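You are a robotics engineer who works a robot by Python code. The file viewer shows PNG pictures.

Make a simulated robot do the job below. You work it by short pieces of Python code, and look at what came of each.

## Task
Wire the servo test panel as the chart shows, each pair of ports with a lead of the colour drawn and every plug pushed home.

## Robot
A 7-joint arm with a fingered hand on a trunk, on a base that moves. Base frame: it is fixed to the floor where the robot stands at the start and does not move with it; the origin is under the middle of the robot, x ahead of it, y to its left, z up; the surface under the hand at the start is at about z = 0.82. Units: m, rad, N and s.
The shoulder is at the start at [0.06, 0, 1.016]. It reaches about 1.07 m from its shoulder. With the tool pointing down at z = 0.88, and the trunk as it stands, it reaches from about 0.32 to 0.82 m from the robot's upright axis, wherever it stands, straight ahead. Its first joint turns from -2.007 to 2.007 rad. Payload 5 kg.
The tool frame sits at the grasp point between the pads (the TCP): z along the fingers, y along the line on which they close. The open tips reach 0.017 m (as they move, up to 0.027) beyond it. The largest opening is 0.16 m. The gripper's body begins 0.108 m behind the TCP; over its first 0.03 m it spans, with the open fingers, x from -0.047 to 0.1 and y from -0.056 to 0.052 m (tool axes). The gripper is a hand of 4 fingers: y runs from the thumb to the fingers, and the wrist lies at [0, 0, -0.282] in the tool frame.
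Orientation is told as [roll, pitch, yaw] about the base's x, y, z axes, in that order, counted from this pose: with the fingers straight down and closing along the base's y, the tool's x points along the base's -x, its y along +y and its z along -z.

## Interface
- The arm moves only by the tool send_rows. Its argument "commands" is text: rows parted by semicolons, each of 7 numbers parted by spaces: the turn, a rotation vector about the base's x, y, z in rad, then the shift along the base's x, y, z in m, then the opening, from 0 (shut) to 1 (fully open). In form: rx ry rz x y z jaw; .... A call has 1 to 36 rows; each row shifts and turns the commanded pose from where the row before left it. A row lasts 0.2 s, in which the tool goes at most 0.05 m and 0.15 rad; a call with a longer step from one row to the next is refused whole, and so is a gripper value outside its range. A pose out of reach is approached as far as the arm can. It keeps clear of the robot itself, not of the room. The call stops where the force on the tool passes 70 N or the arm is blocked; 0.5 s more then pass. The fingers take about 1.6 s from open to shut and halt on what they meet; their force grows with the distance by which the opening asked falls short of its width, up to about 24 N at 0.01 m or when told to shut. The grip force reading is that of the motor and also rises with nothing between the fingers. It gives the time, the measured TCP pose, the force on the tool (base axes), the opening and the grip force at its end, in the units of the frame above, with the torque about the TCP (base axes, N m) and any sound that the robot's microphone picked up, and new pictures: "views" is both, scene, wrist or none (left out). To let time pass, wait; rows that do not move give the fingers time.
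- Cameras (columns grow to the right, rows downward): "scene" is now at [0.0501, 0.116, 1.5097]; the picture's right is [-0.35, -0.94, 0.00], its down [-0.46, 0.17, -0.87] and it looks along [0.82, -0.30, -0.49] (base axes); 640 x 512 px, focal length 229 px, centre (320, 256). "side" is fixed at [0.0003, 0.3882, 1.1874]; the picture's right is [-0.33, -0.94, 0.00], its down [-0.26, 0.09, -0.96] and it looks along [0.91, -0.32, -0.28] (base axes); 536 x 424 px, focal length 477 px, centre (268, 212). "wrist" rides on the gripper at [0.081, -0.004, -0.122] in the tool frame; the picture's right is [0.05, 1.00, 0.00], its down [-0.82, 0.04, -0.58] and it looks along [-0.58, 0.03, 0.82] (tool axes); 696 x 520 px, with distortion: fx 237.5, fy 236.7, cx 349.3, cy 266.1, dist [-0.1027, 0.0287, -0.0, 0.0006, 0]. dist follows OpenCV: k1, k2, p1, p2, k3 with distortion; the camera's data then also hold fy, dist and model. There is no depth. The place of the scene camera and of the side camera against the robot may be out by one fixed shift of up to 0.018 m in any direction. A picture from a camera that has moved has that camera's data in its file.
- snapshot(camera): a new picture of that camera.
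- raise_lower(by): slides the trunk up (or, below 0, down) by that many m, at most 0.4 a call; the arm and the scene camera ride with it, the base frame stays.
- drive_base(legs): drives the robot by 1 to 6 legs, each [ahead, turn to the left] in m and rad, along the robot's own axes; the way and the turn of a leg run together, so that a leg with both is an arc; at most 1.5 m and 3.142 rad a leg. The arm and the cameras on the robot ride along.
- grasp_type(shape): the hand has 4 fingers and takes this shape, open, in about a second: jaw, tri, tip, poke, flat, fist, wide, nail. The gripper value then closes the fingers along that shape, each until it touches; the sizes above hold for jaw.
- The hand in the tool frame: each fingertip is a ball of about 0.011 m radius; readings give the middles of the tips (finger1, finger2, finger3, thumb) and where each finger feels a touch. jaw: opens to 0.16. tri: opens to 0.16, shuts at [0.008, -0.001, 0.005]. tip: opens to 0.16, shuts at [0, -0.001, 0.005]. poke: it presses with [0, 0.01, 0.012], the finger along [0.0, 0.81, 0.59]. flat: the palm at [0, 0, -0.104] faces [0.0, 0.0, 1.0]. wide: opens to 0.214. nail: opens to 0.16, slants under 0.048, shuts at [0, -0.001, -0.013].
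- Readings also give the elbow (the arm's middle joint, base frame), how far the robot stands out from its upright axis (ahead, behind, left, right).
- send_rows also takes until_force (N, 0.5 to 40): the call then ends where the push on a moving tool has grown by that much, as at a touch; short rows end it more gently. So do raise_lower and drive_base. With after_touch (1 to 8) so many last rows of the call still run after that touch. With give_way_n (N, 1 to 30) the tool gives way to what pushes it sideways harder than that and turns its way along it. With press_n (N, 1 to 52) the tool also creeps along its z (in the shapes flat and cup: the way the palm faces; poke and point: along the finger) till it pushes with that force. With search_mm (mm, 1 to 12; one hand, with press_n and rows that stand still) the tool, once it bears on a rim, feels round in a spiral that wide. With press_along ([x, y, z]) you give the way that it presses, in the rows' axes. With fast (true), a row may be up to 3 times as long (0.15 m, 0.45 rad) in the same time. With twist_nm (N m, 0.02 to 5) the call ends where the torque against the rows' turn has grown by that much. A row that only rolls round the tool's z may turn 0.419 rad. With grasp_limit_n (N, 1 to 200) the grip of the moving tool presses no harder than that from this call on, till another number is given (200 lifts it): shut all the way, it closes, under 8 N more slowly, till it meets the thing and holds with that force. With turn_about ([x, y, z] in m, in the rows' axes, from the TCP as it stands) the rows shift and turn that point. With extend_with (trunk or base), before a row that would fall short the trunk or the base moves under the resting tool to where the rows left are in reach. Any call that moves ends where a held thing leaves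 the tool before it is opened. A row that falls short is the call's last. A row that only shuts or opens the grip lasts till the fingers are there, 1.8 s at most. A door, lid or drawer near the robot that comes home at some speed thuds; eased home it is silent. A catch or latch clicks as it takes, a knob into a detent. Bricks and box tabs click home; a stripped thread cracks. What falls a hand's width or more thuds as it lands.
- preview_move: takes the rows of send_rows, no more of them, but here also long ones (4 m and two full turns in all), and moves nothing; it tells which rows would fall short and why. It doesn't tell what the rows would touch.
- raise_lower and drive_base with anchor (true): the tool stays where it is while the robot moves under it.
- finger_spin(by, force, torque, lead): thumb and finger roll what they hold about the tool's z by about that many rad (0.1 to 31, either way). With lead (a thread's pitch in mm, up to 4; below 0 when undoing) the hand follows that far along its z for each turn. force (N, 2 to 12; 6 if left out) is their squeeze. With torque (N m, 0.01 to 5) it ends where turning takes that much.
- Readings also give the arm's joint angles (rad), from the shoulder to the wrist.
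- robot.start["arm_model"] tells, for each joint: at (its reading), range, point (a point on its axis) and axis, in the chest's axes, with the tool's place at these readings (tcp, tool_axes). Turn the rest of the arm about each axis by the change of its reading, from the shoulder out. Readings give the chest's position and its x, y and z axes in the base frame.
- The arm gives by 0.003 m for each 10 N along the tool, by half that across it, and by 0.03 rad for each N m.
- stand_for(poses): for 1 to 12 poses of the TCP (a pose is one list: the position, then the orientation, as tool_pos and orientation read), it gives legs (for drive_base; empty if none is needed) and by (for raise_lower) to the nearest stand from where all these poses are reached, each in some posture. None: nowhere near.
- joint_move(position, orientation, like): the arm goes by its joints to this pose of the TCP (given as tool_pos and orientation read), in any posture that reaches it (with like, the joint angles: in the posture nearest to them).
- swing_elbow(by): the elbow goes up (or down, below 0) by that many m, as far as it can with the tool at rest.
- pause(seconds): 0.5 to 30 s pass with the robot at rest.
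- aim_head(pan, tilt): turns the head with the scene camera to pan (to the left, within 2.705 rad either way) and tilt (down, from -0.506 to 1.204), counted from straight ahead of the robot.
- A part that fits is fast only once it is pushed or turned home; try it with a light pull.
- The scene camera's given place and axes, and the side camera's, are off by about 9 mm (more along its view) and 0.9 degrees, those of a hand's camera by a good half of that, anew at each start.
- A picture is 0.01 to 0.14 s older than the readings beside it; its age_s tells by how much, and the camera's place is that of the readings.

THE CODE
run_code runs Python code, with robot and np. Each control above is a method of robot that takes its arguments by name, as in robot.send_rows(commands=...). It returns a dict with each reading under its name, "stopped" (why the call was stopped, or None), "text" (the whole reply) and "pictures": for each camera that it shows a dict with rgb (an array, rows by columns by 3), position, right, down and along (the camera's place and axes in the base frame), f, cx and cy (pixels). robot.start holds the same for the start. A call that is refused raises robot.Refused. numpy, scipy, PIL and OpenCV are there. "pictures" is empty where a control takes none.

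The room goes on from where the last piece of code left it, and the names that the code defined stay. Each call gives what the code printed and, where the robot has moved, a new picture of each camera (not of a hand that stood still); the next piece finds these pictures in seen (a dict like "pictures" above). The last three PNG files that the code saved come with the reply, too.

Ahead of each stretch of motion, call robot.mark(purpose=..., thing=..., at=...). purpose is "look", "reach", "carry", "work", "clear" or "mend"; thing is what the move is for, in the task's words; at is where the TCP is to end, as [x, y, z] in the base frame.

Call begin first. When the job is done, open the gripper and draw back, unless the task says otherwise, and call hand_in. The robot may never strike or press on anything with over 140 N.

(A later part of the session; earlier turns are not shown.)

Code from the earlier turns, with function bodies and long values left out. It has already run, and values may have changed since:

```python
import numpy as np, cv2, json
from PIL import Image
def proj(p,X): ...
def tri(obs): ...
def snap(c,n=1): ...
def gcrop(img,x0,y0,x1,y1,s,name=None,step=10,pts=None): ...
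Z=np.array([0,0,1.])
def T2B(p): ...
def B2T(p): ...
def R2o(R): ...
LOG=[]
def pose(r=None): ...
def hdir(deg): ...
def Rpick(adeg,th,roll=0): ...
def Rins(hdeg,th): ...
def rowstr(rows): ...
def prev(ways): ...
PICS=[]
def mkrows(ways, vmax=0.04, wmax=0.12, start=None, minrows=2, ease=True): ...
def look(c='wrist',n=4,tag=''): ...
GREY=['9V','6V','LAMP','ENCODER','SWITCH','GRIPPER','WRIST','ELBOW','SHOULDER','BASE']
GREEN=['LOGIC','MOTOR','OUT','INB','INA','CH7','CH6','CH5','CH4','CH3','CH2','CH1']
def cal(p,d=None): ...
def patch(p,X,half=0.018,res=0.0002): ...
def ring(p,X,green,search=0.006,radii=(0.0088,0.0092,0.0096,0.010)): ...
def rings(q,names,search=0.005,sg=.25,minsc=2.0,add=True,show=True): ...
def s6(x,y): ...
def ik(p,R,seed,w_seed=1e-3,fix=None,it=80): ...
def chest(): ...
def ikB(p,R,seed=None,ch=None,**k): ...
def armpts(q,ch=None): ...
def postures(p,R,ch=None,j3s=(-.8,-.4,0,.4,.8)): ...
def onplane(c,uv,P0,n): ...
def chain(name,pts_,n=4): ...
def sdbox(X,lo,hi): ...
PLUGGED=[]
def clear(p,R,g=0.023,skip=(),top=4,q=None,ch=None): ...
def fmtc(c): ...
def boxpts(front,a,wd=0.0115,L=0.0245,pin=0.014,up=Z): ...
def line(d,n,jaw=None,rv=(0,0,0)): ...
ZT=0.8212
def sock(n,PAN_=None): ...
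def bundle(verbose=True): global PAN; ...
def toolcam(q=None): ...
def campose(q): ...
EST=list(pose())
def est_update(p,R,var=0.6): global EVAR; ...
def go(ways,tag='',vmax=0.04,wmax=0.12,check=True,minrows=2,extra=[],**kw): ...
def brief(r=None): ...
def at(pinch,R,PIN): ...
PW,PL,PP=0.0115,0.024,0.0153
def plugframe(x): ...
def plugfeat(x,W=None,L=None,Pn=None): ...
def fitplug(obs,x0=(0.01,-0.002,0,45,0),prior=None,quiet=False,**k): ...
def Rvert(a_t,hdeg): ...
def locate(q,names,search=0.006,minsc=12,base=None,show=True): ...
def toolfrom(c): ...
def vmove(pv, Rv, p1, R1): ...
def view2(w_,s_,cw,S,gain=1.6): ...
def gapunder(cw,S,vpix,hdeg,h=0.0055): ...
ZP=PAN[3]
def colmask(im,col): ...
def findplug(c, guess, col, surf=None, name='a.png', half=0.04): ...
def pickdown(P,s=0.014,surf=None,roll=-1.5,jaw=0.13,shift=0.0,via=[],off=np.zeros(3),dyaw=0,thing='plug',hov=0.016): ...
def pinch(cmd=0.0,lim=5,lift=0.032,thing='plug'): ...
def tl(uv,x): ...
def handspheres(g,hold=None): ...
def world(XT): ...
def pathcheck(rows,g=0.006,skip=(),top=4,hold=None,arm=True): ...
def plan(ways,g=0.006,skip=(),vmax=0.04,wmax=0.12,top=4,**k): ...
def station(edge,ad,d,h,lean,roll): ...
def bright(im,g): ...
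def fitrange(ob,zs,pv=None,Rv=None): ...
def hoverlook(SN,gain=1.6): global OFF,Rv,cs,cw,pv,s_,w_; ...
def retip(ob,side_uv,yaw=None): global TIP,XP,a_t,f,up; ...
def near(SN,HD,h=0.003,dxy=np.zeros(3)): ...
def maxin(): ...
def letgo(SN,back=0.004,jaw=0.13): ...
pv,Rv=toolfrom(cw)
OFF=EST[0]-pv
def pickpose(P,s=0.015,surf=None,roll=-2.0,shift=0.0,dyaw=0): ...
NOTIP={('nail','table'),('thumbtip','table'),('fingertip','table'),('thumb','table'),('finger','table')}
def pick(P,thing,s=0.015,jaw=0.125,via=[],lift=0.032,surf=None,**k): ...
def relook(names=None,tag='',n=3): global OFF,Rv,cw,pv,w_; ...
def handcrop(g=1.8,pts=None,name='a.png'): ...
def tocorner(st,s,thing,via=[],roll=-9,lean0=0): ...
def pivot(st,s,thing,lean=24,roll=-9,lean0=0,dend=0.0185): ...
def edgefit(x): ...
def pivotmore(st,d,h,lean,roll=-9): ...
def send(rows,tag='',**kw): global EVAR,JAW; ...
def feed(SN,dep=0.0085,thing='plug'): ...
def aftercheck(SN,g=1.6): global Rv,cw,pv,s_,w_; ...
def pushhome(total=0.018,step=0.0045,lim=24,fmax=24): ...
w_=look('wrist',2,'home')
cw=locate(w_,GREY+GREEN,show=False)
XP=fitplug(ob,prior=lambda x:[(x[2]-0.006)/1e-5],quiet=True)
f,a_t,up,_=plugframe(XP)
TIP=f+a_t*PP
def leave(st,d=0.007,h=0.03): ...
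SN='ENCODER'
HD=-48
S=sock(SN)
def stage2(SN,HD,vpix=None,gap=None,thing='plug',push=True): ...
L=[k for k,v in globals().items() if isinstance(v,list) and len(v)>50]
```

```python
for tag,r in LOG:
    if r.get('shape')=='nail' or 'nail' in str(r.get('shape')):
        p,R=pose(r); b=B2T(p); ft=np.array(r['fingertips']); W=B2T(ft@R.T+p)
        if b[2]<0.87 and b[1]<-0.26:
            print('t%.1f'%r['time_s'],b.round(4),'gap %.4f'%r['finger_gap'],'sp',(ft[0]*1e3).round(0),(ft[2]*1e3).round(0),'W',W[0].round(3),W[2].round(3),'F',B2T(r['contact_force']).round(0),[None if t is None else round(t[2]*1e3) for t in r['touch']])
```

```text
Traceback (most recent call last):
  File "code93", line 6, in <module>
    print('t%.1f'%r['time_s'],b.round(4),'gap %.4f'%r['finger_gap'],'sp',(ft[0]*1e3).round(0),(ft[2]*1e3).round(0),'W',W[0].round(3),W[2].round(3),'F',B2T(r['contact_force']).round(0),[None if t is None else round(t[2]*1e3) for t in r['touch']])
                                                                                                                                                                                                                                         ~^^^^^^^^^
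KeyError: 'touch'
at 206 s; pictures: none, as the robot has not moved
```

```python
for tag,r in LOG:
    if 'nail' in str(r.get('shape')):
        p,R=pose(r); b=B2T(p); ft=np.array(r['fingertips']); W=B2T(ft@R.T+p)
        if b[2]<0.87 and b[1]<-0.26:
            print('t%.1f'%r['time_s'],b.round(4),'gap %.4f'%r['finger_gap'],'sp',(ft[0]*1e3).round(0),(ft[2]*1e3).round(0),'W',W[0].round(3),W[2].round(3),'F',B2T(r['contact_force']).round(0),[None if t is None else round(t[2]*1e3) for t in r.get('touch',[])])
```

```text
t20.8 [ 0.3839 -0.3356  0.8342] gap 0.0234 sp [ 30. 120. -10.] [-31. 121. -11.] W [ 0.339 -0.22   0.845] [ 0.399 -0.212  0.846] F [-0.  0. -0.] []
t22.4 [ 0.3859 -0.3361  0.8208] gap 0.0221 sp [ 30. 125. -16.] [-30. 124. -15.] W [ 0.341 -0.217  0.839] [ 0.4   -0.21   0.839] F [-0. -2.  1.] [None, -10, None, None]
t24.2 [ 0.384  -0.3323  0.8213] gap 0.0084 sp [ 31. 111.  -5.] [-30. 111.  -4.] W [ 0.34  -0.226  0.83 ] [ 0.4   -0.218  0.829] F [0. 3. 6.] [4, -11, 4, -11]
t25.4 [ 0.3839 -0.3353  0.8512] gap 0.0083 sp [ 31. 100.   1.] [-30.  99.   2.] W [ 0.342 -0.24   0.852] [ 0.402 -0.233  0.852] F [0. 0. 1.] [None, -11, None, -12]
t26.9 [ 0.3838 -0.335   0.851 ] gap 0.0083 sp [ 31. 100.   1.] [-30.  99.   2.] W [ 0.341 -0.24   0.852] [ 0.402 -0.233  0.852] F [ 0. -0. -1.] [None, -10, None, -12]
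t27.8 [ 0.3838 -0.335   0.851 ] gap 0.0066 sp [30. 94.  4.] [-31.  95.   4.] W [ 0.342 -0.245  0.849] [ 0.403 -0.237  0.849] F [-0.  1. -0.] [None, -11, None, -11]
t29.1 [ 0.3838 -0.335   0.851 ] gap 0.0062 sp [30. 98.  3.] [-30.  98.   3.] W [ 0.342 -0.241  0.85 ] [ 0.402 -0.234  0.85 ] F [ 0. -0.  0.] [None, -11, None, -10]
t81.1 [ 0.7834 -0.3276  0.8285] gap 0.0224 sp [ 30. 122. -12.] [-30. 123. -14.] W [ 0.783 -0.453  0.843] [ 0.724 -0.439  0.845] F [ 0.  2. -1.] [-10, None, None, None]
t81.8 [ 0.7835 -0.3275  0.8282] gap 0.0224 sp [ 29. 122. -13.] [-30. 123. -14.] W [ 0.783 -0.452  0.844] [ 0.725 -0.439  0.845] F [0. 2. 0.] [-10, None, None, None]
t82.6 [ 0.7842 -0.3268  0.8279] gap 0.0224 sp [ 30. 124. -14.] [-30. 123. -14.] W [ 0.784 -0.453  0.845] [ 0.725 -0.438  0.844] F [ 0.  2. -1.] [-10, None, None, None]
t83.7 [ 0.7823 -0.3246  0.8267] gap 0.0215 sp [ 30. 124. -14.] [-30. 123. -14.] W [ 0.781 -0.452  0.843] [ 0.724 -0.436  0.842] F [1. 5. 1.] [-13, None, None, -6]
t84.8 [ 0.7832 -0.3229  0.8273] gap 0.0061 sp [ 31. 123. -14.] [-30. 120. -11.] W [ 0.783 -0.449  0.844] [ 0.725 -0.431  0.842] F [ 0. -0.  0.] [None, -4, None, -2]
t86.1 [ 0.7533 -0.3208  0.8275] gap 0.0061 sp [ 29. 111.  -4.] [-30. 115.  -6.] W [ 0.755 -0.435  0.834] [ 0.696 -0.425  0.837] F [1. 0. 0.] [None, -3, None, -3]
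t87.4 [ 0.7531 -0.3209  0.827 ] gap 0.0068 sp [ 29. 111.  -4.] [-30. 115.  -6.] W [ 0.755 -0.435  0.839] [ 0.696 -0.425  0.841] F [ 0. -1.  1.] [None, -3, None, -4]
t88.1 [ 0.7526 -0.3207  0.8271] gap 0.0056 sp [ 30. 104.  -0.] [-30. 112.  -4.] W [ 0.757 -0.428  0.834] [ 0.697 -0.422  0.839] F [ 1. -1.  1.] [None, -4, None, -2]
t89.6 [ 0.7506 -0.3209  0.864 ] gap 0.0055 sp [ 30. 101.   2.] [-30. 109.  -3.] W [ 0.755 -0.426  0.869] [ 0.695 -0.419  0.875] F [-0.  0.  0.] [None, -3, None, -3]
t136.6 [ 0.3989 -0.2764  0.8252] gap 0.0202 sp [ 31. 125. -15.] [-30. 122. -12.] W [ 0.367 -0.152  0.844] [ 0.427 -0.155  0.842] F [ 0. -0.  0.] []
t138.3 [ 0.3983 -0.2766  0.8204] gap 0.0196 sp [ 31. 125. -15.] [-30. 122. -12.] W [ 0.366 -0.152  0.839] [ 0.426 -0.155  0.837] F [ 0. -1.  2.] [None, None, None, -1]
t139.8 [ 0.3986 -0.2756  0.8193] gap 0.0083 sp [ 30. 113.  -5.] [-30. 113.  -5.] W [ 0.367 -0.163  0.829] [ 0.428 -0.163  0.829] F [2. 3. 4.] [4, -13, 4, -14]
t141.1 [ 0.3969 -0.2766  0.8579] gap 0.0083 sp [ 30. 102.   2.] [-31. 105.  -0.] W [ 0.365 -0.176  0.859] [ 0.426 -0.171  0.862] F [-0. -1. -0.] [None, -12, None, -13]
t179.2 [ 0.3863 -0.2996  0.8275] gap 0.0203 sp [ 30. 124. -15.] [-30. 122. -13.] W [ 0.259 -0.294  0.847] [ 0.278 -0.237  0.845] F [ 1. -0. -0.] []
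t180.9 [ 0.3858 -0.3017  0.8192] gap 0.0201 sp [ 30. 124. -15.] [-30. 122. -13.] W [ 0.259 -0.296  0.839] [ 0.278 -0.24   0.836] F [-0. -0.  1.] [None, None, None, -2]
t182.6 [ 0.3868 -0.3021  0.818 ] gap 0.0095 sp [ 30. 104.  -1.] [-30. 103.   1.] W [ 0.278 -0.302  0.822] [ 0.296 -0.245  0.821] F [1. 0. 2.] [None, -13, None, -9]
t183.8 [ 0.3836 -0.2999  0.8631] gap 0.0092 sp [ 30. 100.   1.] [-30. 101.   2.] W [ 0.279 -0.301  0.865] [ 0.294 -0.244  0.865] F [-1.  0.  0.] [None, -13, None, -14]
at 206 s; pictures: none, as the robot has not moved
```

```python
pp=[p for p in PICS if p['cam']=='wrist' and p['tag'] in('pick','corner','x')][-3:]
for p in pp:
    c_=locate(p,GREY+GREEN,show=False); print(p['tag'])
    PO1=findplug(c_,np.array([0.462,-0.366,180]),'orange',name='a.png'); PO2=findplug(c_,np.array([0.435,-0.42,180]),'orange',name='b.png')
for dy in (20,25,28,32,36):
  for roll in (-2,-4):
    for sh in (0,):
        pg,R=pickpose(PO1,0.015,None,roll=roll,dyaw=dy,shift=sh); print(dy,roll,fmtc(clear(pg,R,0.028,NOTIP,top=4)),'|',fmtc(clear(pg,R,0.009,NOTIP+(('spare','table'),) if isinstance(NOTIP,tuple) else list(NOTIP)+[('spare','table')],top=2)))
print(NOTIP)
```

```text
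x
orange plug at [ 0.4621 -0.3643] dir 180.6 fit 0.96
orange plug at [ 0.4332 -0.4228] dir 180.1 fit 0.98
pick
orange plug at [ 0.4621 -0.364 ] dir 179.9 fit 0.95
orange plug at [ 0.4332 -0.4225] dir 179.8 fit 0.97
corner
orange plug at [ 0.4618 -0.3637] dir 180.0 fit 0.97
orange plug at [ 0.4335 -0.4205] dir 176.3 fit 0.88
20 -2 spare/panel -18.9; spare/caps 3.2; spare/table 6.3; thumb/wall 14.8 | spare/panel 2.3; spare/caps 21.6
20 -4 spare/panel -18.0; spare/caps 3.3; spare/table 10.7; thumb/wall 13.3 | spare/panel 2.3; thumb/wall 20.5
25 -2 spare/panel -11.6; spare/table 6.3; spare/caps 14.1; thumb/wall 17.4 | spare/panel 3.1; thumb/wall 24.3
25 -4 spare/panel -10.9; spare/table 10.7; spare/caps 14.2; thumb/wall 15.9 | spare/panel 3.2; thumb/wall 22.8
28 -2 spare/panel -5.6; spare/table 6.3; thumb/wall 19.1; spare/caps 20.2 | spare/panel 4.0; thumb/wall 25.9
28 -4 spare/panel -5.7; spare/table 10.7; thumb/wall 17.7; spare/caps 20.2 | spare/panel 4.1; thumb/wall 24.4
32 -2 spare/panel 1.9; spare/table 6.3; thumb/wall 21.8; spare/caps 28.3 | spare/panel 7.1; thumb/wall 28.2
32 -4 spare/panel 2.4; spare/table 10.7; thumb/wall 20.4; spare/caps 28.3 | spare/panel 7.2; thumb/wall 26.9
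36 -2 spare/table 6.3; spare/panel 9.4; thumb/wall 24.8; camera/wall 30.0 | spare/panel 12.5; camera/wall 30.0
36 -4 spare/panel 9.6; spare/table 10.7; thumb/wall 23.5; camera/wall 26.3 | spare/panel 12.5; camera/wall 26.3
{('thumb', 'table'), ('fingertip', 'table'), ('thumbtip', 'table'), ('nail', 'table'), ('finger', 'table')}
at 206 s; pictures: a.png, b.png
```

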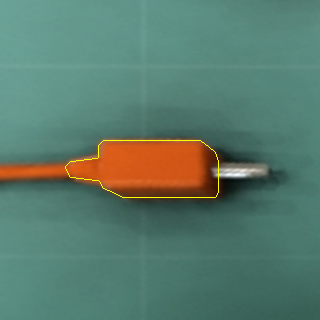

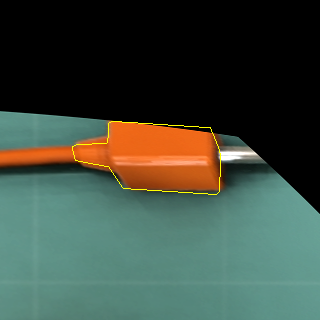

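```python
for tag,r in LOG:
    if 147<r['time_s']<179:
        p,R=pose(r); x=B2T(R[:,0]); z=B2T(R[:,2])
        print('t%.1f'%r['time_s'],B2T(p).round(3),'head %.0f'%np.degrees(np.arctan2(x[1],x[0])),'z',z.round(2),'F',B2T(r['contact_force']).round(0))
ims=[p for p in PICS if p['cam']=='side' and 147<p['st']['time_s']<170]
print([(p['tag'],p['st']['time_s']) for p in ims])
Image.fromarray(np.hstack([p['rgb'][:,200:] for p in ims[:4]])).save('a.png')
```

```text
t147.4 [ 0.429 -0.25   0.839] head -142 z [-0.45 -0.12 -0.89] F [-0. -2.  0.]
t152.6 [ 0.416 -0.313  1.15 ] head 0 z [-0.24 -0.03 -0.97] F [-1.  1. -0.]
t154.9 [ 0.417 -0.34   1.179] head -0 z [-0.24 -0.03 -0.97] F [-0. -1. -1.]
t159.1 [ 0.369 -0.363  1.176] head -0 z [-0.25 -0.05 -0.97] F [ 3. 18.  5.]
t163.4 [ 0.6   -0.179  0.887] head 0 z [-0.24 -0.02 -0.97] F [ 0. -0.  0.]
t165.8 [ 0.597 -0.173  0.881] head 0 z [-0.29 -0.05 -0.96] F [-1. -0. -1.]
t167.4 [ 0.598 -0.174  0.874] head 0 z [-0.29 -0.05 -0.96] F [-0.  1.  3.]
t168.4 [ 0.598 -0.174  0.871] head 0 z [-0.29 -0.05 -0.96] F [-0.  0.  3.]
t169.3 [ 0.598 -0.174  0.868] head 0 z [-0.29 -0.05 -0.96] F [0. 2. 9.]
t170.2 [ 0.598 -0.173  0.864] head 0 z [-0.29 -0.05 -0.95] F [0. 0. 8.]
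t170.9 [ 0.598 -0.174  0.865] head 0 z [-0.29 -0.05 -0.95] F [-2.  2. 14.]
t172.8 [ 0.598 -0.173  0.862] head 0 z [-0.29 -0.05 -0.95] F [ 0.  0. -1.]
t177.7 [ 0.389 -0.281  0.895] head -115 z [-0.02  0.01 -1.  ] F [0. 1. 0.]
[('dangle', 152.6), ('dangle', 154.9), ('hovINA', 163.4), ('hovINA', 165.8)]
at 206 s; pictures: a.png
```

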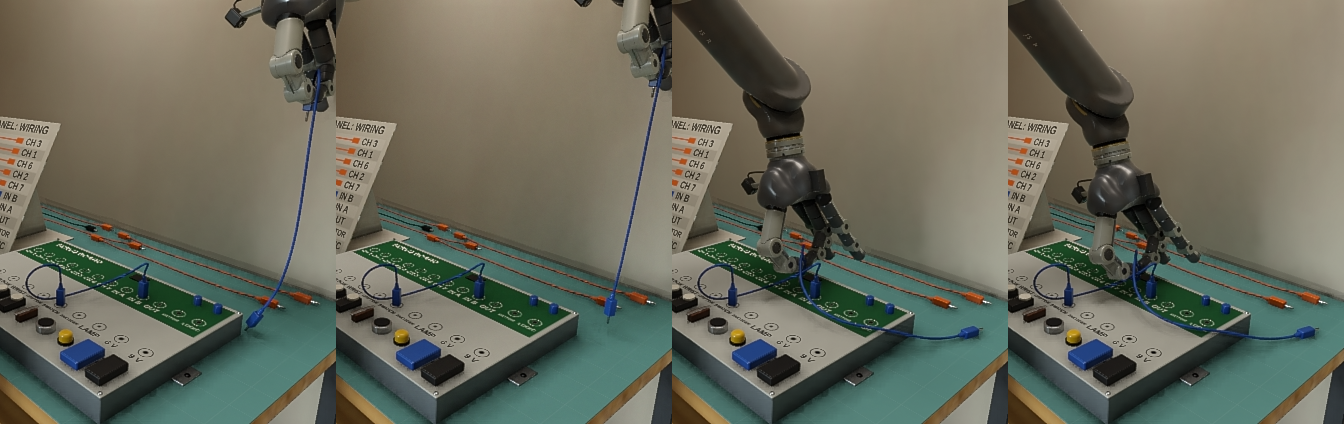

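```python
letgo(SN)
PO1=np.array([0.4621,-0.3641,180.2]); pg,Rg=pickpose(PO1,0.013,None,dyaw=35)
p,R=EST; ph=pg+Z*0.05
ways=[(p+Z*0.06,R,0.15),(T2B([0.53,-0.20,ZP+0.115]),Rpick(-100,0),0.175),(pg+Z*0.085+T2B([0,0.015,0])-T2B([0,0,0]),Rg,0.175),(ph,Rg,0.175)]
rows=plan(ways,g=0.028,vmax=0.04,wmax=0.12,top=5)
if rows is not None:
    robot.mark(purpose='reach',thing='orange lead 1, first plug',at=list(pg)); send(rows); brief(); relook(tag='preO1')
    PO1=findplug(cw,PO1,'orange')
```

```text
clearance: nail/plug ENCODER 9.6@0; fingertip/plug ENCODER 9.9@0; thumbtip/plug ENCODER 10.5@0; thumb/plug SWITCH 13.6@0; thumbtip/plug SWITCH 13.7@0 | rows 19 q [-0.04  0.77 -0.55  1.3  -0.03  1.41  1.54]
t 212.8 T [ 0.4621 -0.3606  0.8699] F [0.5 0.4 0.1] M [0.0, 0.02, 0.0] gap 0.0262 grip 0.0 | stop: 
no rings
OFF [ 0.2  0.4 -0.7]
orange plug at [ 0.4619 -0.3651] dir 179.9 fit 0.99
at 213 s; pictures: scene, wrist, side, a.png
```

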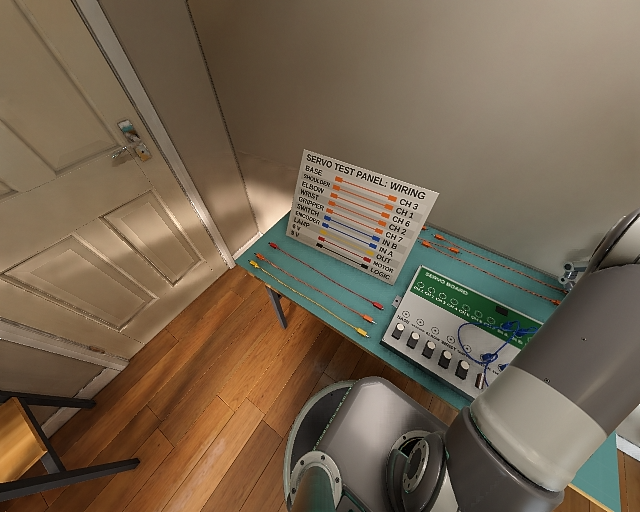

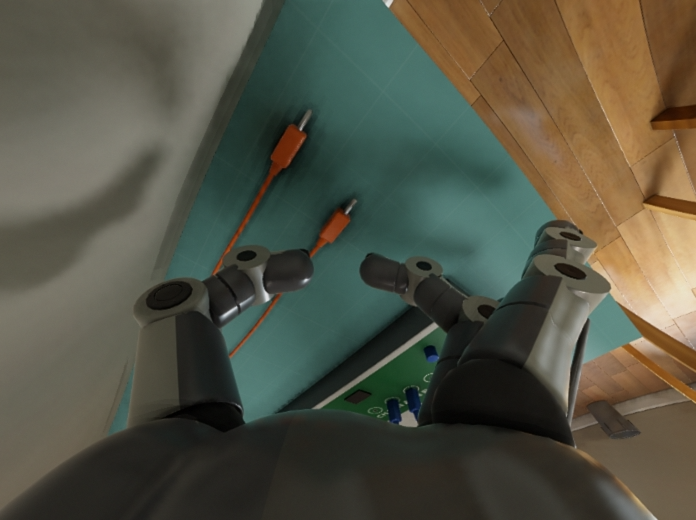

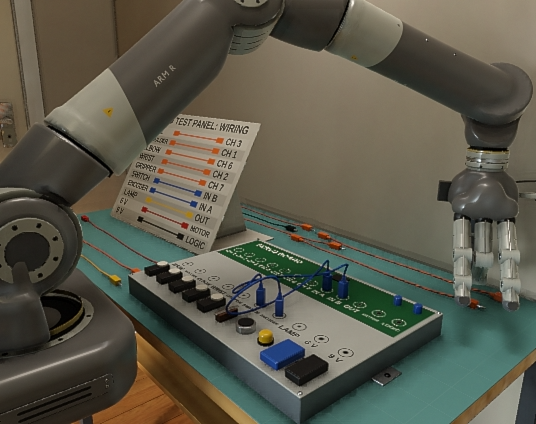

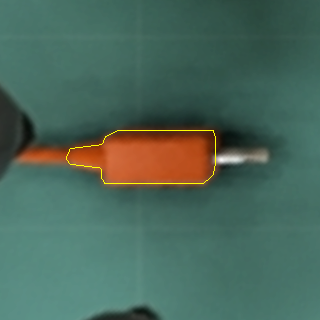

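```python
th='orange lead 1, plug for CH 7'
ok=pick(PO1,th,s=0.0135,jaw=0.175,lift=0.045,dyaw=35); print(ok)
relook(tag='pick'); handcrop(1.5)
```

```text
at grip: spare/table 6.3; spare/panel 9.2; thumb/wall 22.6
clearance: spare/panel 9.7@1; spare/table 12.3@1; thumb/wall 22.9@1; camera/wall 30.3@1 | rows 2 q [-0.02  0.81 -0.51  1.33  0.01  1.31  1.58]
t 215.3 T [ 0.4612 -0.3619  0.8189] F [0.2 0.8 0.8] M [-0.01, -0.04, -0.01] gap 0.0266 grip 0.0 | stop: stopped in row 6: the force on the tool changed by as much as was aske
   touch [None, None, None, [-0.0012, -0.0274, -0.0025]]
over surface -2.3
t 218.3 T [ 0.4618 -0.3614  0.8607] F [-0.5  0.2  0.1] M [0.03, -0.02, 0.02] gap 0.0075 grip 5.1 | stop: 
   touch [None, [0.0017, 0.0038, -0.0121], None, [-0.0021, -0.0093, -0.0124]]
True
no rings
OFF [-0.7  0.2  1. ]
at 218 s; pictures: scene, wrist, side, a.png
```

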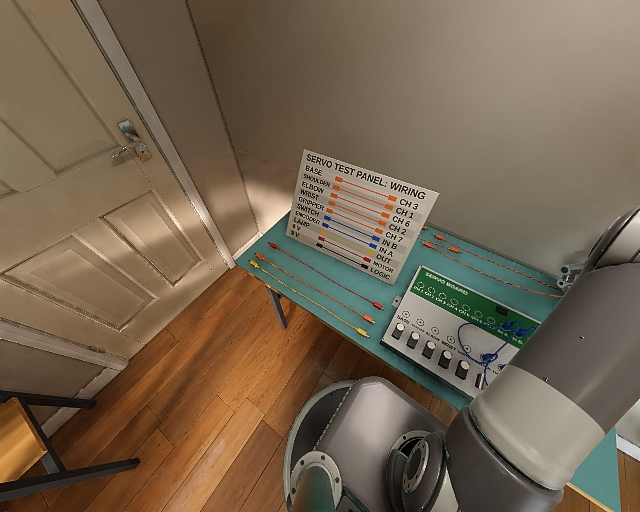

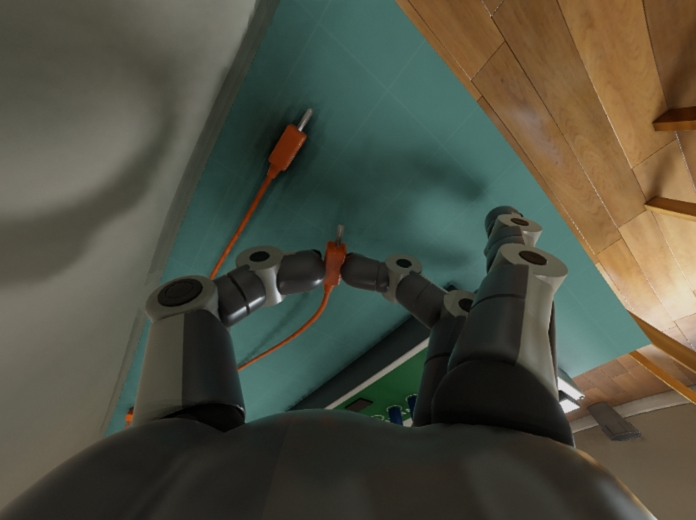

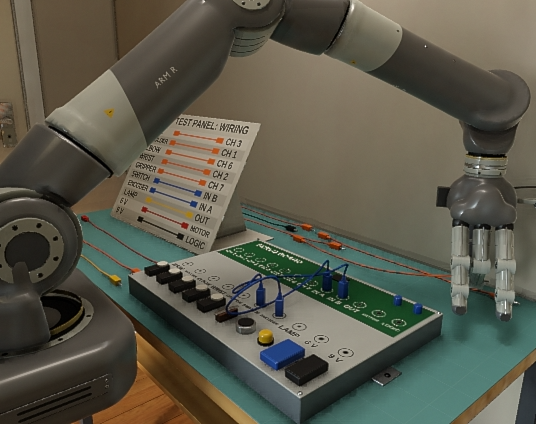

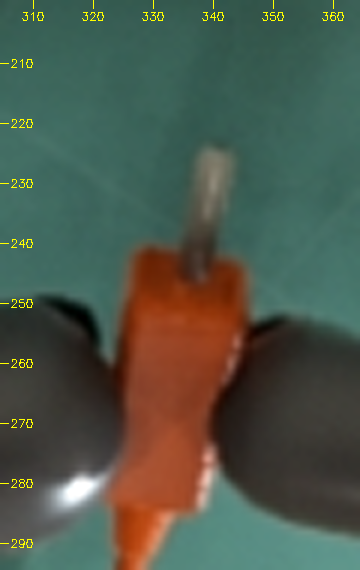

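```python
def pivpose(st,s,k,theta=76,lean1=26,lean0=3,roll=-9,ylat=0.):
    b0=0.0305-s; b1=max(0.0125,0.0275-s); ph_=np.radians((theta-lean1)*k); le=lean0+(lean1-lean0)*k; b=b0+(b1-b0)*k; dn=0.0085-0.0015*k
    d=b*np.cos(ph_)+dn*np.sin(ph_)+0.013*np.sin(np.radians(le)); h=-(b*np.sin(ph_)-dn*np.cos(ph_))-0.013*np.cos(np.radians(le))
    p,R=station(st[0],st[1],d,h,le,roll); return p+hdir(st[1]-90)*ylat,R
def tocorner2(st,s,thing,via=[],ylat=0.,roll=-9,lean0=3,**k):
    p0,R0_=pivpose(st,s,0,ylat=ylat,roll=roll,lean0=lean0); p0=p0+Z*0.011
    rows=plan(via+[(p0+Z*0.014,R0_,0.),(p0,R0_,0.)],vmax=0.03,wmax=0.1)
    if rows is None: return False
    robot.mark(purpose='carry',thing=thing,at=list(p0)); r=send(rows); brief(); relook(tag='corner'); return not r['stopped']
def pivot2(st,s,thing,ks=(0,0.35,0.7,1),dry=False,**k):
    W=[pivpose(st,s,k_,**k)+(0.,) for k_ in ks]
    rows=plan(W,wmax=0.07,vmax=0.005,top=3)
    if rows is None or dry: return False
    robot.mark(purpose='work',thing=thing,at=list(W[-1][0])); r=send(rows,until_force=5); brief(); o=OFF.copy(); relook(tag='pivot')
    print('visual - wanted',(B2T(pv-W[-1][0]+o*[1,1,0])*1e3).round(1)); return not r['stopped']
ST_O=((0.4445,-0.2428),217)
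ok=tocorner2(ST_O,0.012,th,ylat=0.003); print(ok)
pivot2(ST_O,0.012,th,ylat=0.003,dry=True)
gcrop(bright(w_['rgb'],1.6),290,210,390,330,7,'a.png',10,proj(cw,[T2B([0.4448,-0.2432,ZP])]))
```

```text
clearance: spare/panel 10.6@0; nail/panel 11.3@6; thumbtip/panel 14.7@6; thumb/panel 17.3@6 | rows 7 q [-0.1   0.59 -0.62  1.67 -0.12  1.18  1.57]
t 220.1 T [ 0.4246 -0.2517  0.8631] F [0.5 0.8 0.6] M [0.0, -0.01, 0.04] gap 0.0075 grip 4.7 | stop: 
   touch [None, [0.0013, 0.0036, -0.0123], None, [-0.002, -0.0088, -0.0119]]
OFF [-0.1  1.1 -1.5]
True
clearance: thumbtip/panel 3.4@10; spare/table 5.6@10; thumb/panel 6.8@10 | rows 11 q [-0.43  0.54 -0.82  2.02 -0.11  0.5   2.01]
at 220 s; pictures: scene, wrist, side, a.png
```

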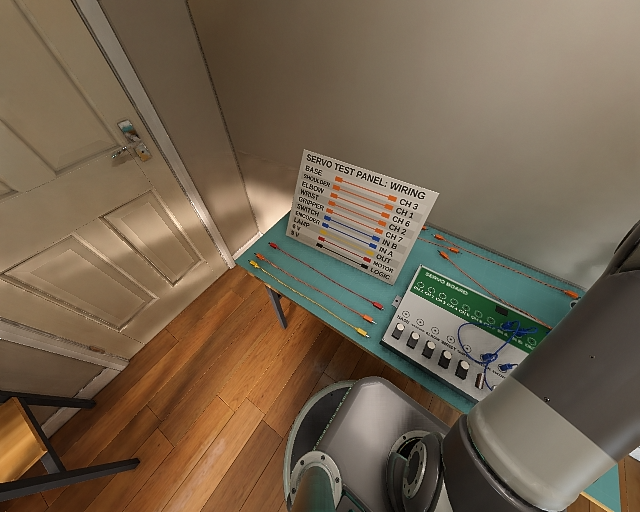

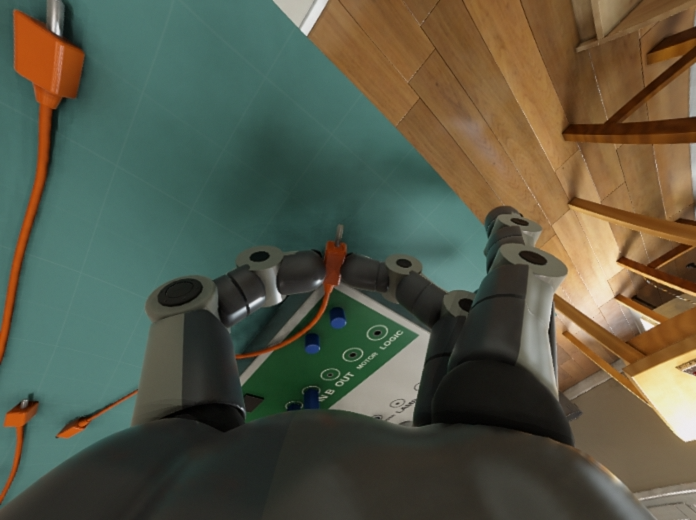

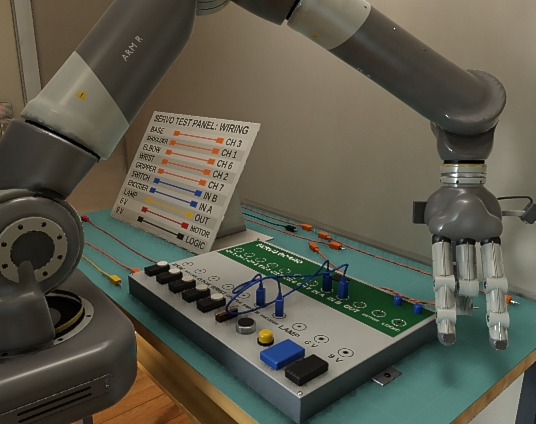

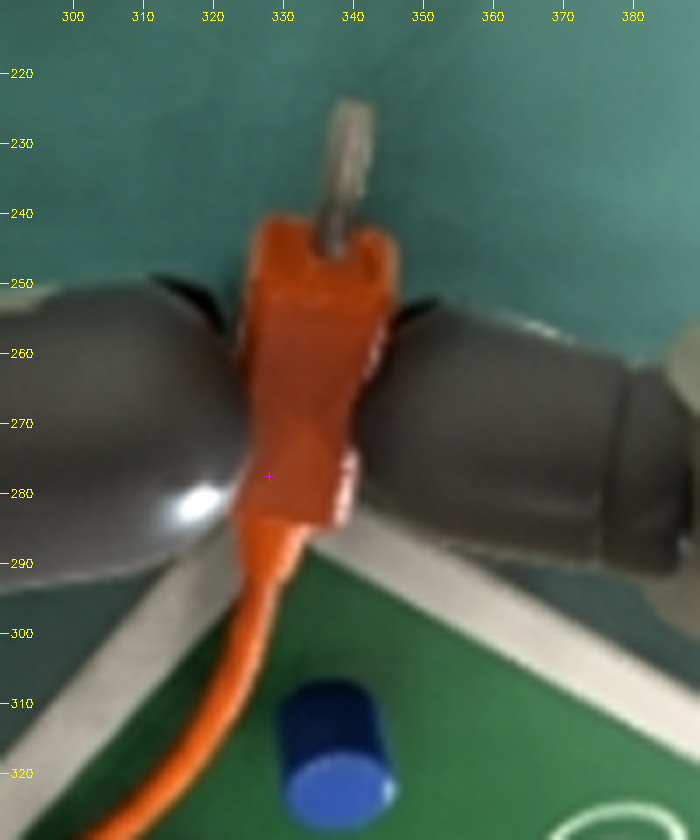

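```python
ok=pivot2(ST_O,0.012,th,ylat=0.003); print(ok); handcrop(1.6)
```

```text
clearance: thumbtip/panel 3.4@10; spare/table 5.6@10; thumb/panel 6.8@10 | rows 11 q [-0.43  0.54 -0.82  2.02 -0.11  0.5   2.01]
t 222.6 T [ 0.4249 -0.2497  0.839 ] F [-1.4 -1.6  0.6] M [0.01, -0.01, -0.02] gap 0.0062 grip 4.8 | stop: 
   touch [None, [0.0, 0.0039, -0.0109], None, [-0.0003, -0.0074, -0.0131]]
OFF [-0.3  0.2 -0.6]
visual - wanted [0.3 0.9 1. ]
True
at 223 s; pictures: scene, wrist, side, a.png
```

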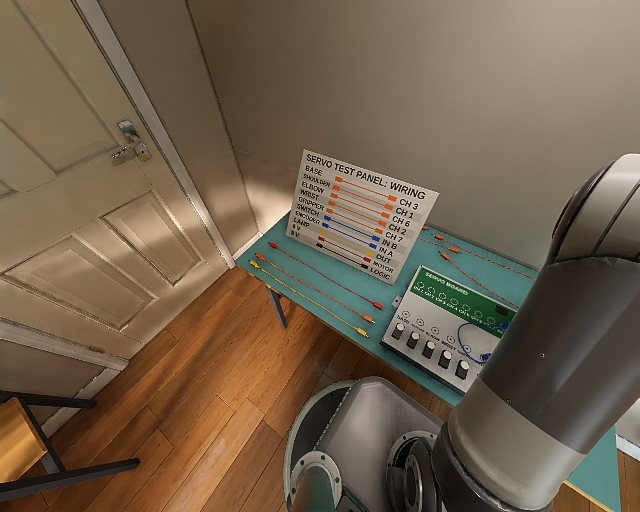

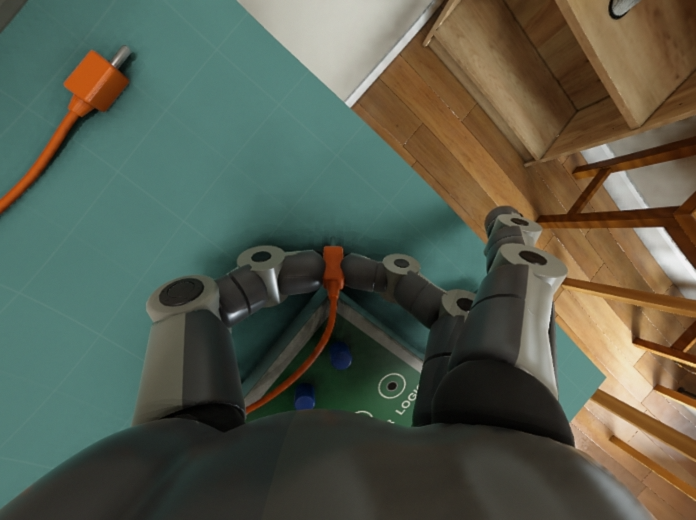

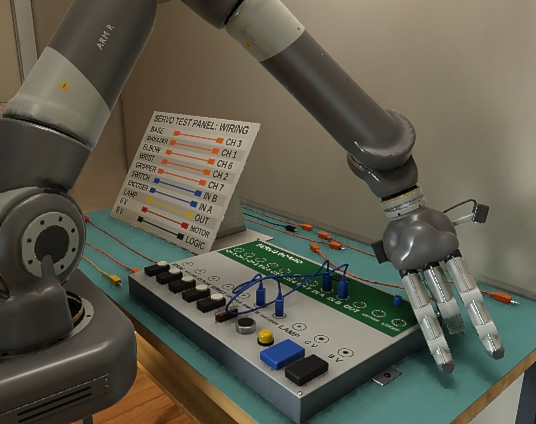

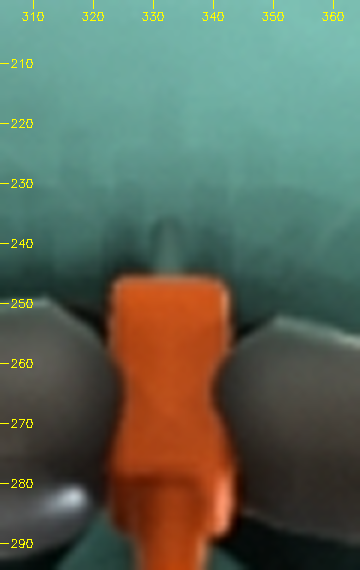

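```python
ob={'tip':(332.5,235.5),'ft':(332.8,245.4),'rt':(333.2,278.0)}
fitrange(ob,[-0.002,0.0,0.002,0.004,0.006],pv,Rv)
def setplug(ob,zf):
    global XP,f,a_t,up,TIP
    XP=fitplug(ob,prior=lambda x:[(x[2]-zf)/1e-5],quiet=True); f,a_t,up,_=plugframe(XP); TIP=f+a_t*PP; print('TIP',(TIP*1e3).round(1),'axis',a_t.round(2))
setplug(ob,0.002)
for hd in (0,-10,10,20):
    Ri=Rvert(a_t,hd); print(hd,fmtc(clear(sock('CH7')-Z*PP-Ri@TIP,Ri,0.006,top=5)))
```

```text
zf -2 theta 75.6 yaw -4.0 s 11.9 up -2.1 res 0.64 tip over table 9.7
zf 0 theta 74.7 yaw -4.0 s 13.6 up -0.3 res 0.70 tip over table 7.5
zf 2 theta 73.9 yaw -4.0 s 15.2 up 1.6 res 0.77 tip over table 5.4
zf 4 theta 73.1 yaw -4.0 s 16.7 up 3.5 res 0.83 tip over table 3.3
zf 6 theta 72.2 yaw -4.0 s 18.2 up 5.4 res 0.90 tip over table 1.1
TIP [ 6.9 -3.9 16.7] axis [ 0.28 -0.07  0.96]
0 nail/panel 0.7; thumbtip/panel 3.3; thumb/panel 3.8; fingertip/panel 5.2; finger/panel 7.3
-10 nail/panel 0.7; thumbtip/panel 3.3; thumb/panel 3.8; fingertip/panel 5.2; finger/panel 7.3
10 nail/panel 0.7; spare/panel 3.2; thumbtip/panel 3.3; thumb/panel 3.8; fingertip/panel 5.2
20 spare/panel -4.5; nail/panel 0.7; thumbtip/panel 3.3; thumb/panel 3.8; fingertip/panel 5.2
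at 223 s; pictures: none, as the robot has not moved
```

```python
SN='CH7'; HD=0; S=sock(SN); Ri=Rvert(a_t,HD)
ways=leave(ST_O)+[(T2B([0.405,-0.295,1.02]),Rpick(-80,14,0),0.),(T2B([0.385,-0.332,1.178]),Ri,0.)]
rows=plan(ways,vmax=0.03,wmax=0.12,top=4)
if rows is not None:
    robot.mark(purpose='carry',thing='orange lead 1',at=list(ways[-1][0])); send(rows); brief()
    s_=look('side',2,'dangle'); sc=look('scene',2,'dangle'); Image.fromarray(bright(s_['rgb'][:,236:],1.3)).resize((600,848),Image.LANCZOS).save('a.png')
```

```text
clearance: thumbtip/panel 9.4@0; thumb/panel 11.6@0; spare/table 13.6@0; nail/panel 16.8@1 | rows 25 q [ 0.24  0.52 -0.2   0.87 -0.74  1.92 -1.1 ]
t 228.2 T [ 0.3849 -0.3317  1.1768] F [-0.8  1.1  0. ] M [0.03, 0.01, -0.01] gap 0.0062 grip 4.9 | stop: 
   touch [None, [0.0001, 0.004, -0.0119], None, [0.0004, -0.0084, -0.0144]]
at 229 s; pictures: scene, wrist, side, a.png
```

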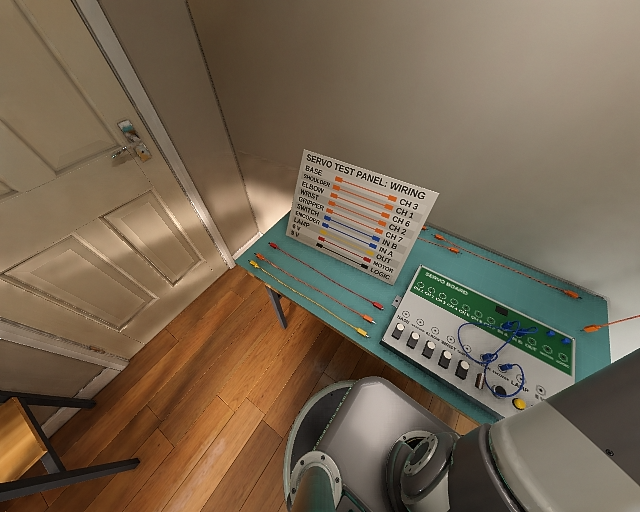

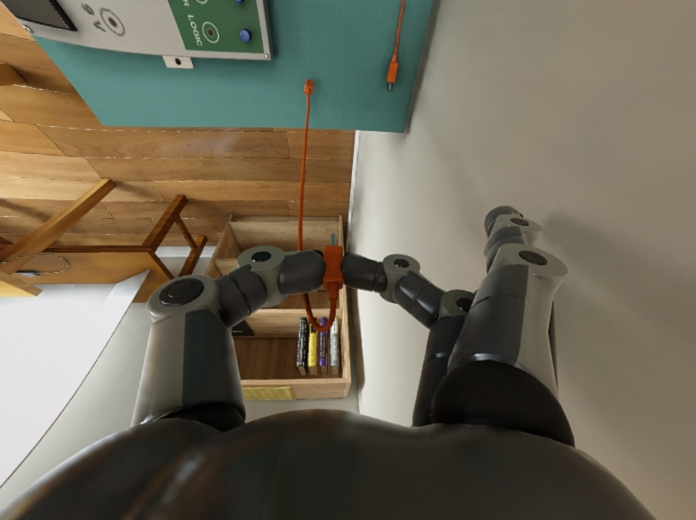

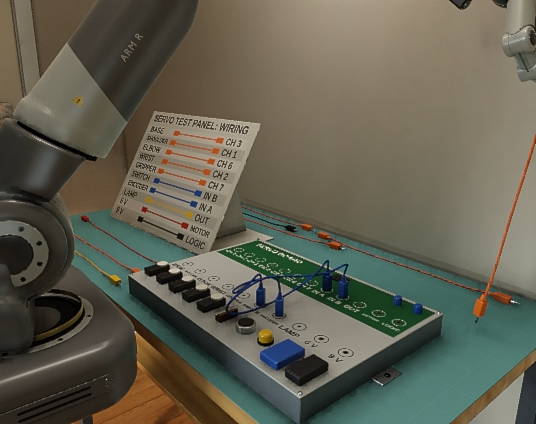

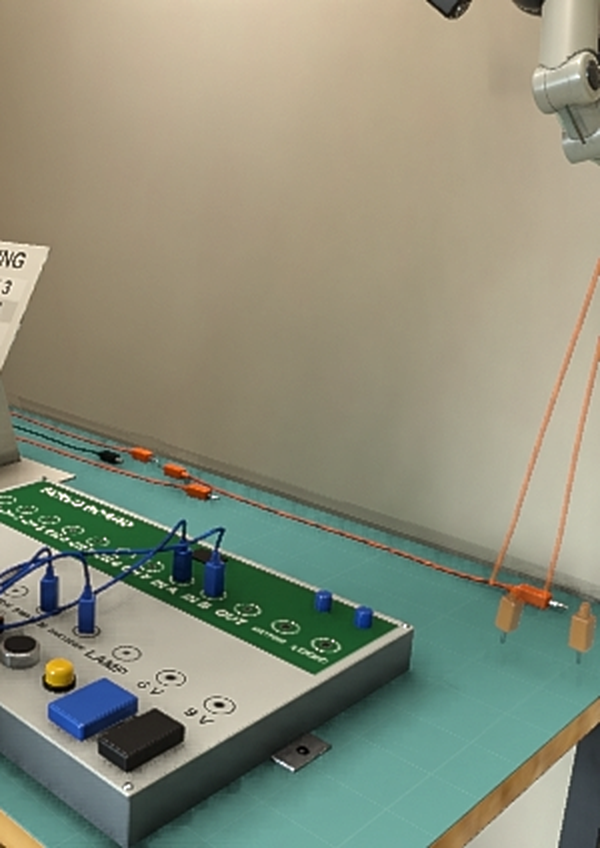

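```python
def blob(c,col,roi):
    x0,y0,x1,y1=roi; m=(colmask(c['rgb'][y0:y1,x0:x1],col)>0).astype(np.uint8); m=cv2.morphologyEx(m,cv2.MORPH_OPEN,np.ones((4,4),np.uint8))
    n,lab,st,cen=cv2.connectedComponentsWithStats(m); return [(cen[i]+[x0,y0]).round(1) for i in range(1,n)]
for i in range(8):
    s_=snap('side',1); w1=snap('wrist',1); print(blob(s_,'orange',(440,270,536,340)),blob(w1,'orange',(270,40,360,160)))
Image.fromarray(np.hstack([s_['rgb'][:424,236:],w1['rgb'][:424,200:500]])).save('a.png')
```

```text
[array([505.8, 308.3])] [array([316.7, 112.4]), array([310.6, 145.1])]
[array([506.6, 307.6])] [array([316.7, 112.4]), array([310.9, 145.2])]
[array([506.6, 307.6])] [array([316.7, 112.4]), array([311.1, 145.3])]
[array([506.6, 307.6])] [array([316.7, 112.4]), array([310.9, 145.3])]
[array([506.6, 307.6])] [array([316.7, 112.4]), array([310.9, 145.3])]
[array([506.6, 307.6])] [array([316.7, 112.4]), array([310.9, 145.3])]
[array([506.6, 307.6])] [array([316.7, 112.4]), array([310.9, 145.3])]
[array([506.6, 307.7])] [array([316.7, 112.4]), array([310.8, 145.3])]
at 233 s; pictures: a.png
```

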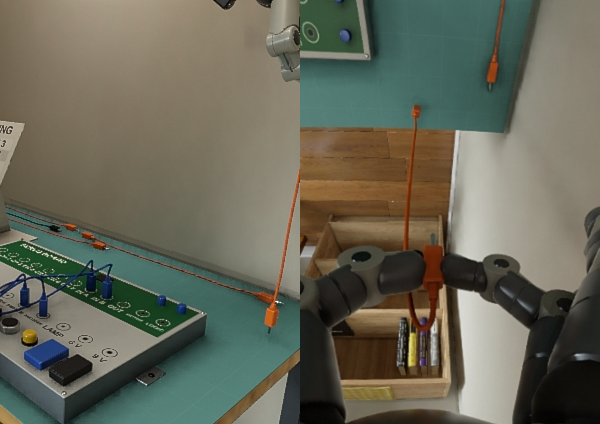

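```python
s_=look('side',2,'dangle'); cs=locate(s_,GREY+GREEN,minsc=9,show=False); relook(tag='dangle')
X,e=tri([(cw,(316.7,112.4)),(cs,(506.6,307.6))]); print(B2T(X),e,'tip over table',X[2]-0.027-ZT)
ph=S+Z*0.016-Ri@TIP+OFF
ways=[(T2B([0.39,-0.315,1.155]),Ri,0.),(T2B([0.42,-0.24,1.10]),Ri,0.),(T2B([0.53,-0.18,1.01]),Ri,0.),(ph+Z*0.06+T2B([-0.015,0,0])-T2B([0,0,0]),Ri,0.),(ph,Ri,0.)]
rows=plan(ways,vmax=0.025,top=5)
```

```text
OFF [-2.1  0.5  0.1]
[ 0.3805 -0.3071  0.8687] [array([-0.2, -0.6]), array([ 0.6, -0. ])] tip over table 0.020480865100234613
clearance: nail/plug INA 14.9@19; thumbtip/plug INA 18.6@19; fingertip/plug INA 19.4@19; thumb/plug INA 21.6@19; finger/plug INA 22.9@19 | rows 20 q [-0.07  0.11  0.02  2.2  -0.65  0.95  0.05]
at 233 s; pictures: scene, wrist, side
```

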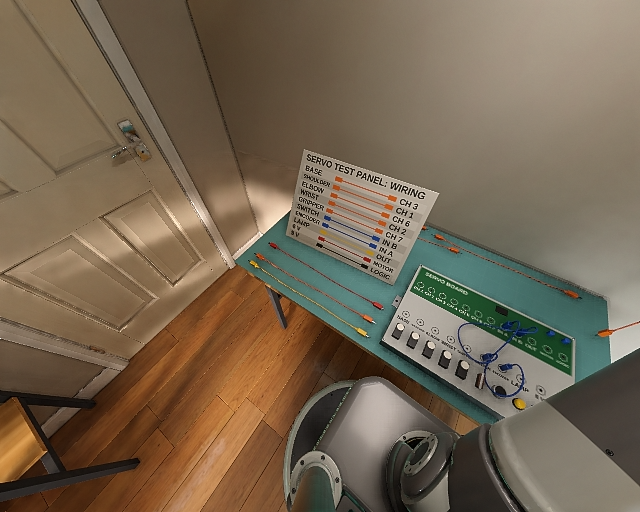

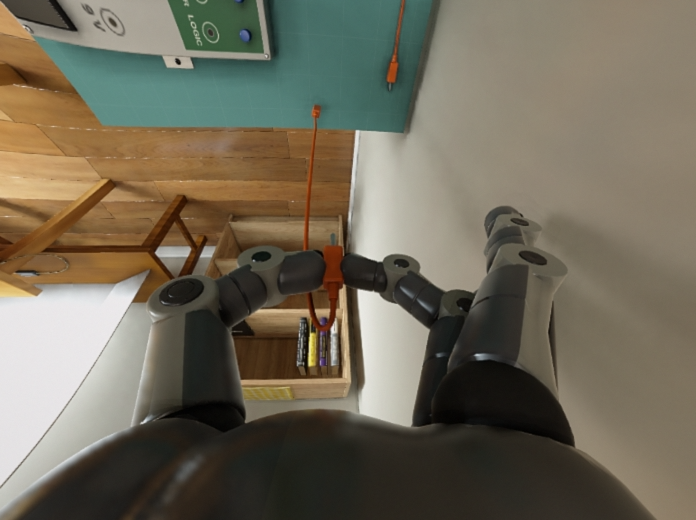

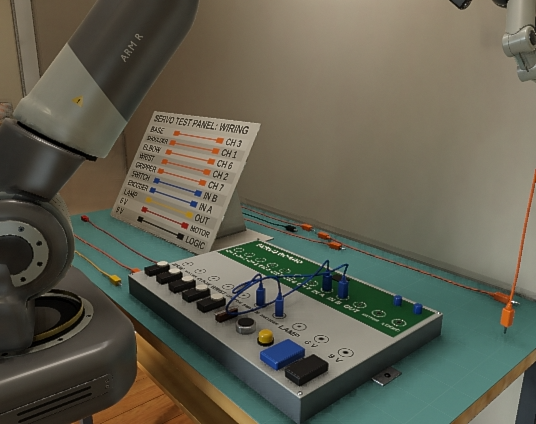

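```python
ways=[(T2B([0.388,-0.326,1.158]),Ri,0.),(T2B([0.415,-0.255,1.10]),Ri,0.),(T2B([0.52,-0.185,1.01]),Ri,0.),(ph+Z*0.06+T2B([-0.015,0,0])-T2B([0,0,0]),Ri,0.),(ph,Ri,0.)]
rows=plan(ways,vmax=0.025,top=5)
robot.mark(purpose='carry',thing=th,at=list(ph)); send(rows); brief(); hoverlook(SN)
```

```text
clearance: nail/plug INA 14.9@19; thumbtip/plug INA 18.6@19; fingertip/plug INA 19.4@19; thumb/plug INA 21.6@19; finger/plug INA 22.9@19 | rows 20 q [-0.07  0.11  0.02  2.2  -0.65  0.95  0.05]
t 237.1 T [ 0.6311 -0.1753  0.8909] F [ 0.   0.  -1.1] M [-0.03, 0.02, 0.02] gap 0.0062 grip 4.7 | stop: 
   touch [None, [0.0004, 0.0036, -0.0121], None, [-0.0002, -0.0078, -0.0138]]
located wrist ['ENCODER', 'SWITCH', 'GRIPPER', 'WRIST', 'CH7', 'CH6', 'CH5', 'CH4'] shift [ 0.6 -0.2  0.8] rot [-0.2  0.7  0.7] rms 0.06
tip rel socket [-1.7  0.2 16.9] tilt [ 0.  -0.1]
at 237 s; pictures: scene, wrist, side, a.png
```

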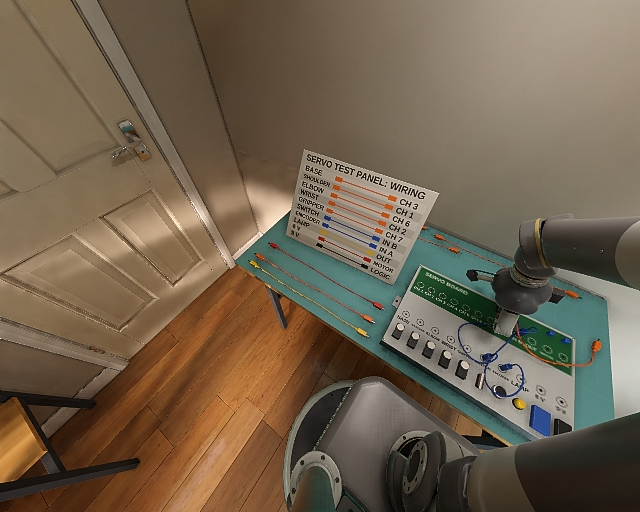

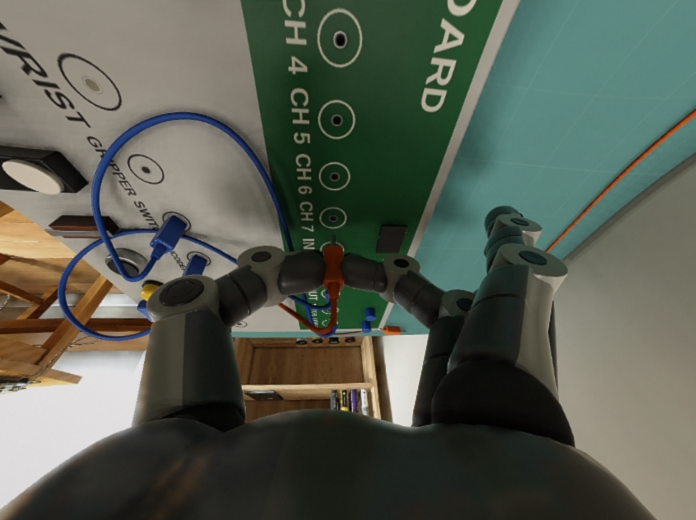

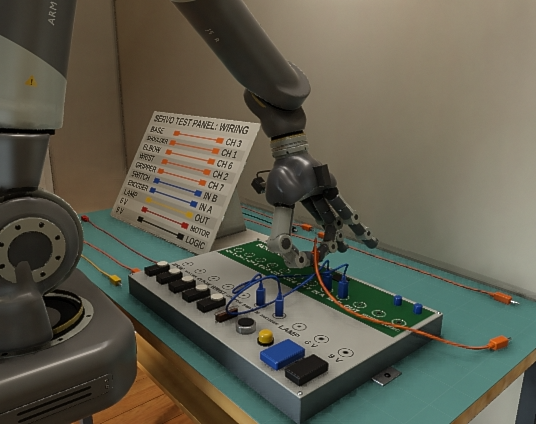

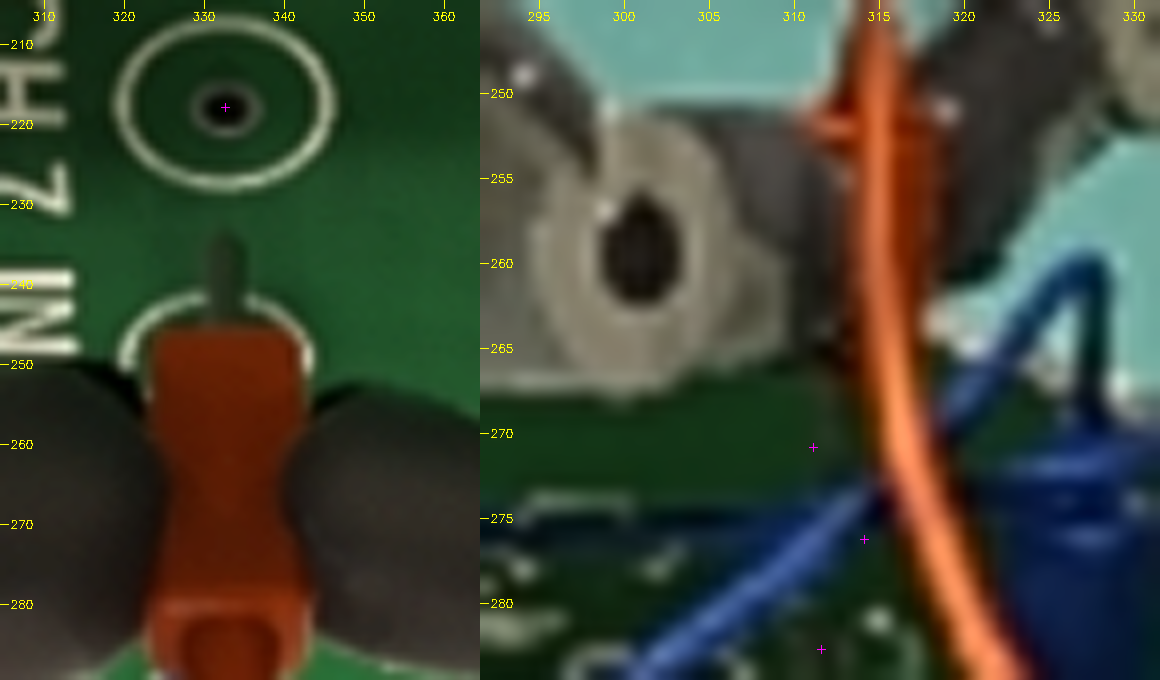

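```python
ob={'tip':(332.7,233.2),'ft':(333.0,245.2),'rt':(333.2,279.5)}
retip(ob,(312.3,273.3)); print(a_t)
fitrange(ob,[0.0,0.002,0.004])
```

```text
tip in tool [ 8.6 -3.5 16.7] [array([0.5, 0.4]), array([-0.2,  0.1])]
front [ 3.2 -2.8  2.5] theta 69.0 yaw -3.8 tip [ 8.6 -3.8 16.7] pinch s 15.6 up 2.6 sd [0.2 0.1 0.1 0.8 0.4] res [ 0.3 -1.1 -0.4  2.   0.1 -1.  -0.  -0.8]
[ 0.3574 -0.0661  0.9316]
zf 0 theta 70.2 yaw -3.8 s 13.8 up 0.1 res 0.49
zf 2 theta 69.2 yaw -3.8 s 15.3 up 2.1 res 0.56
zf 4 theta 68.2 yaw -3.8 s 16.7 up 4.2 res 0.64
at 237 s; pictures: none, as the robot has not moved
```

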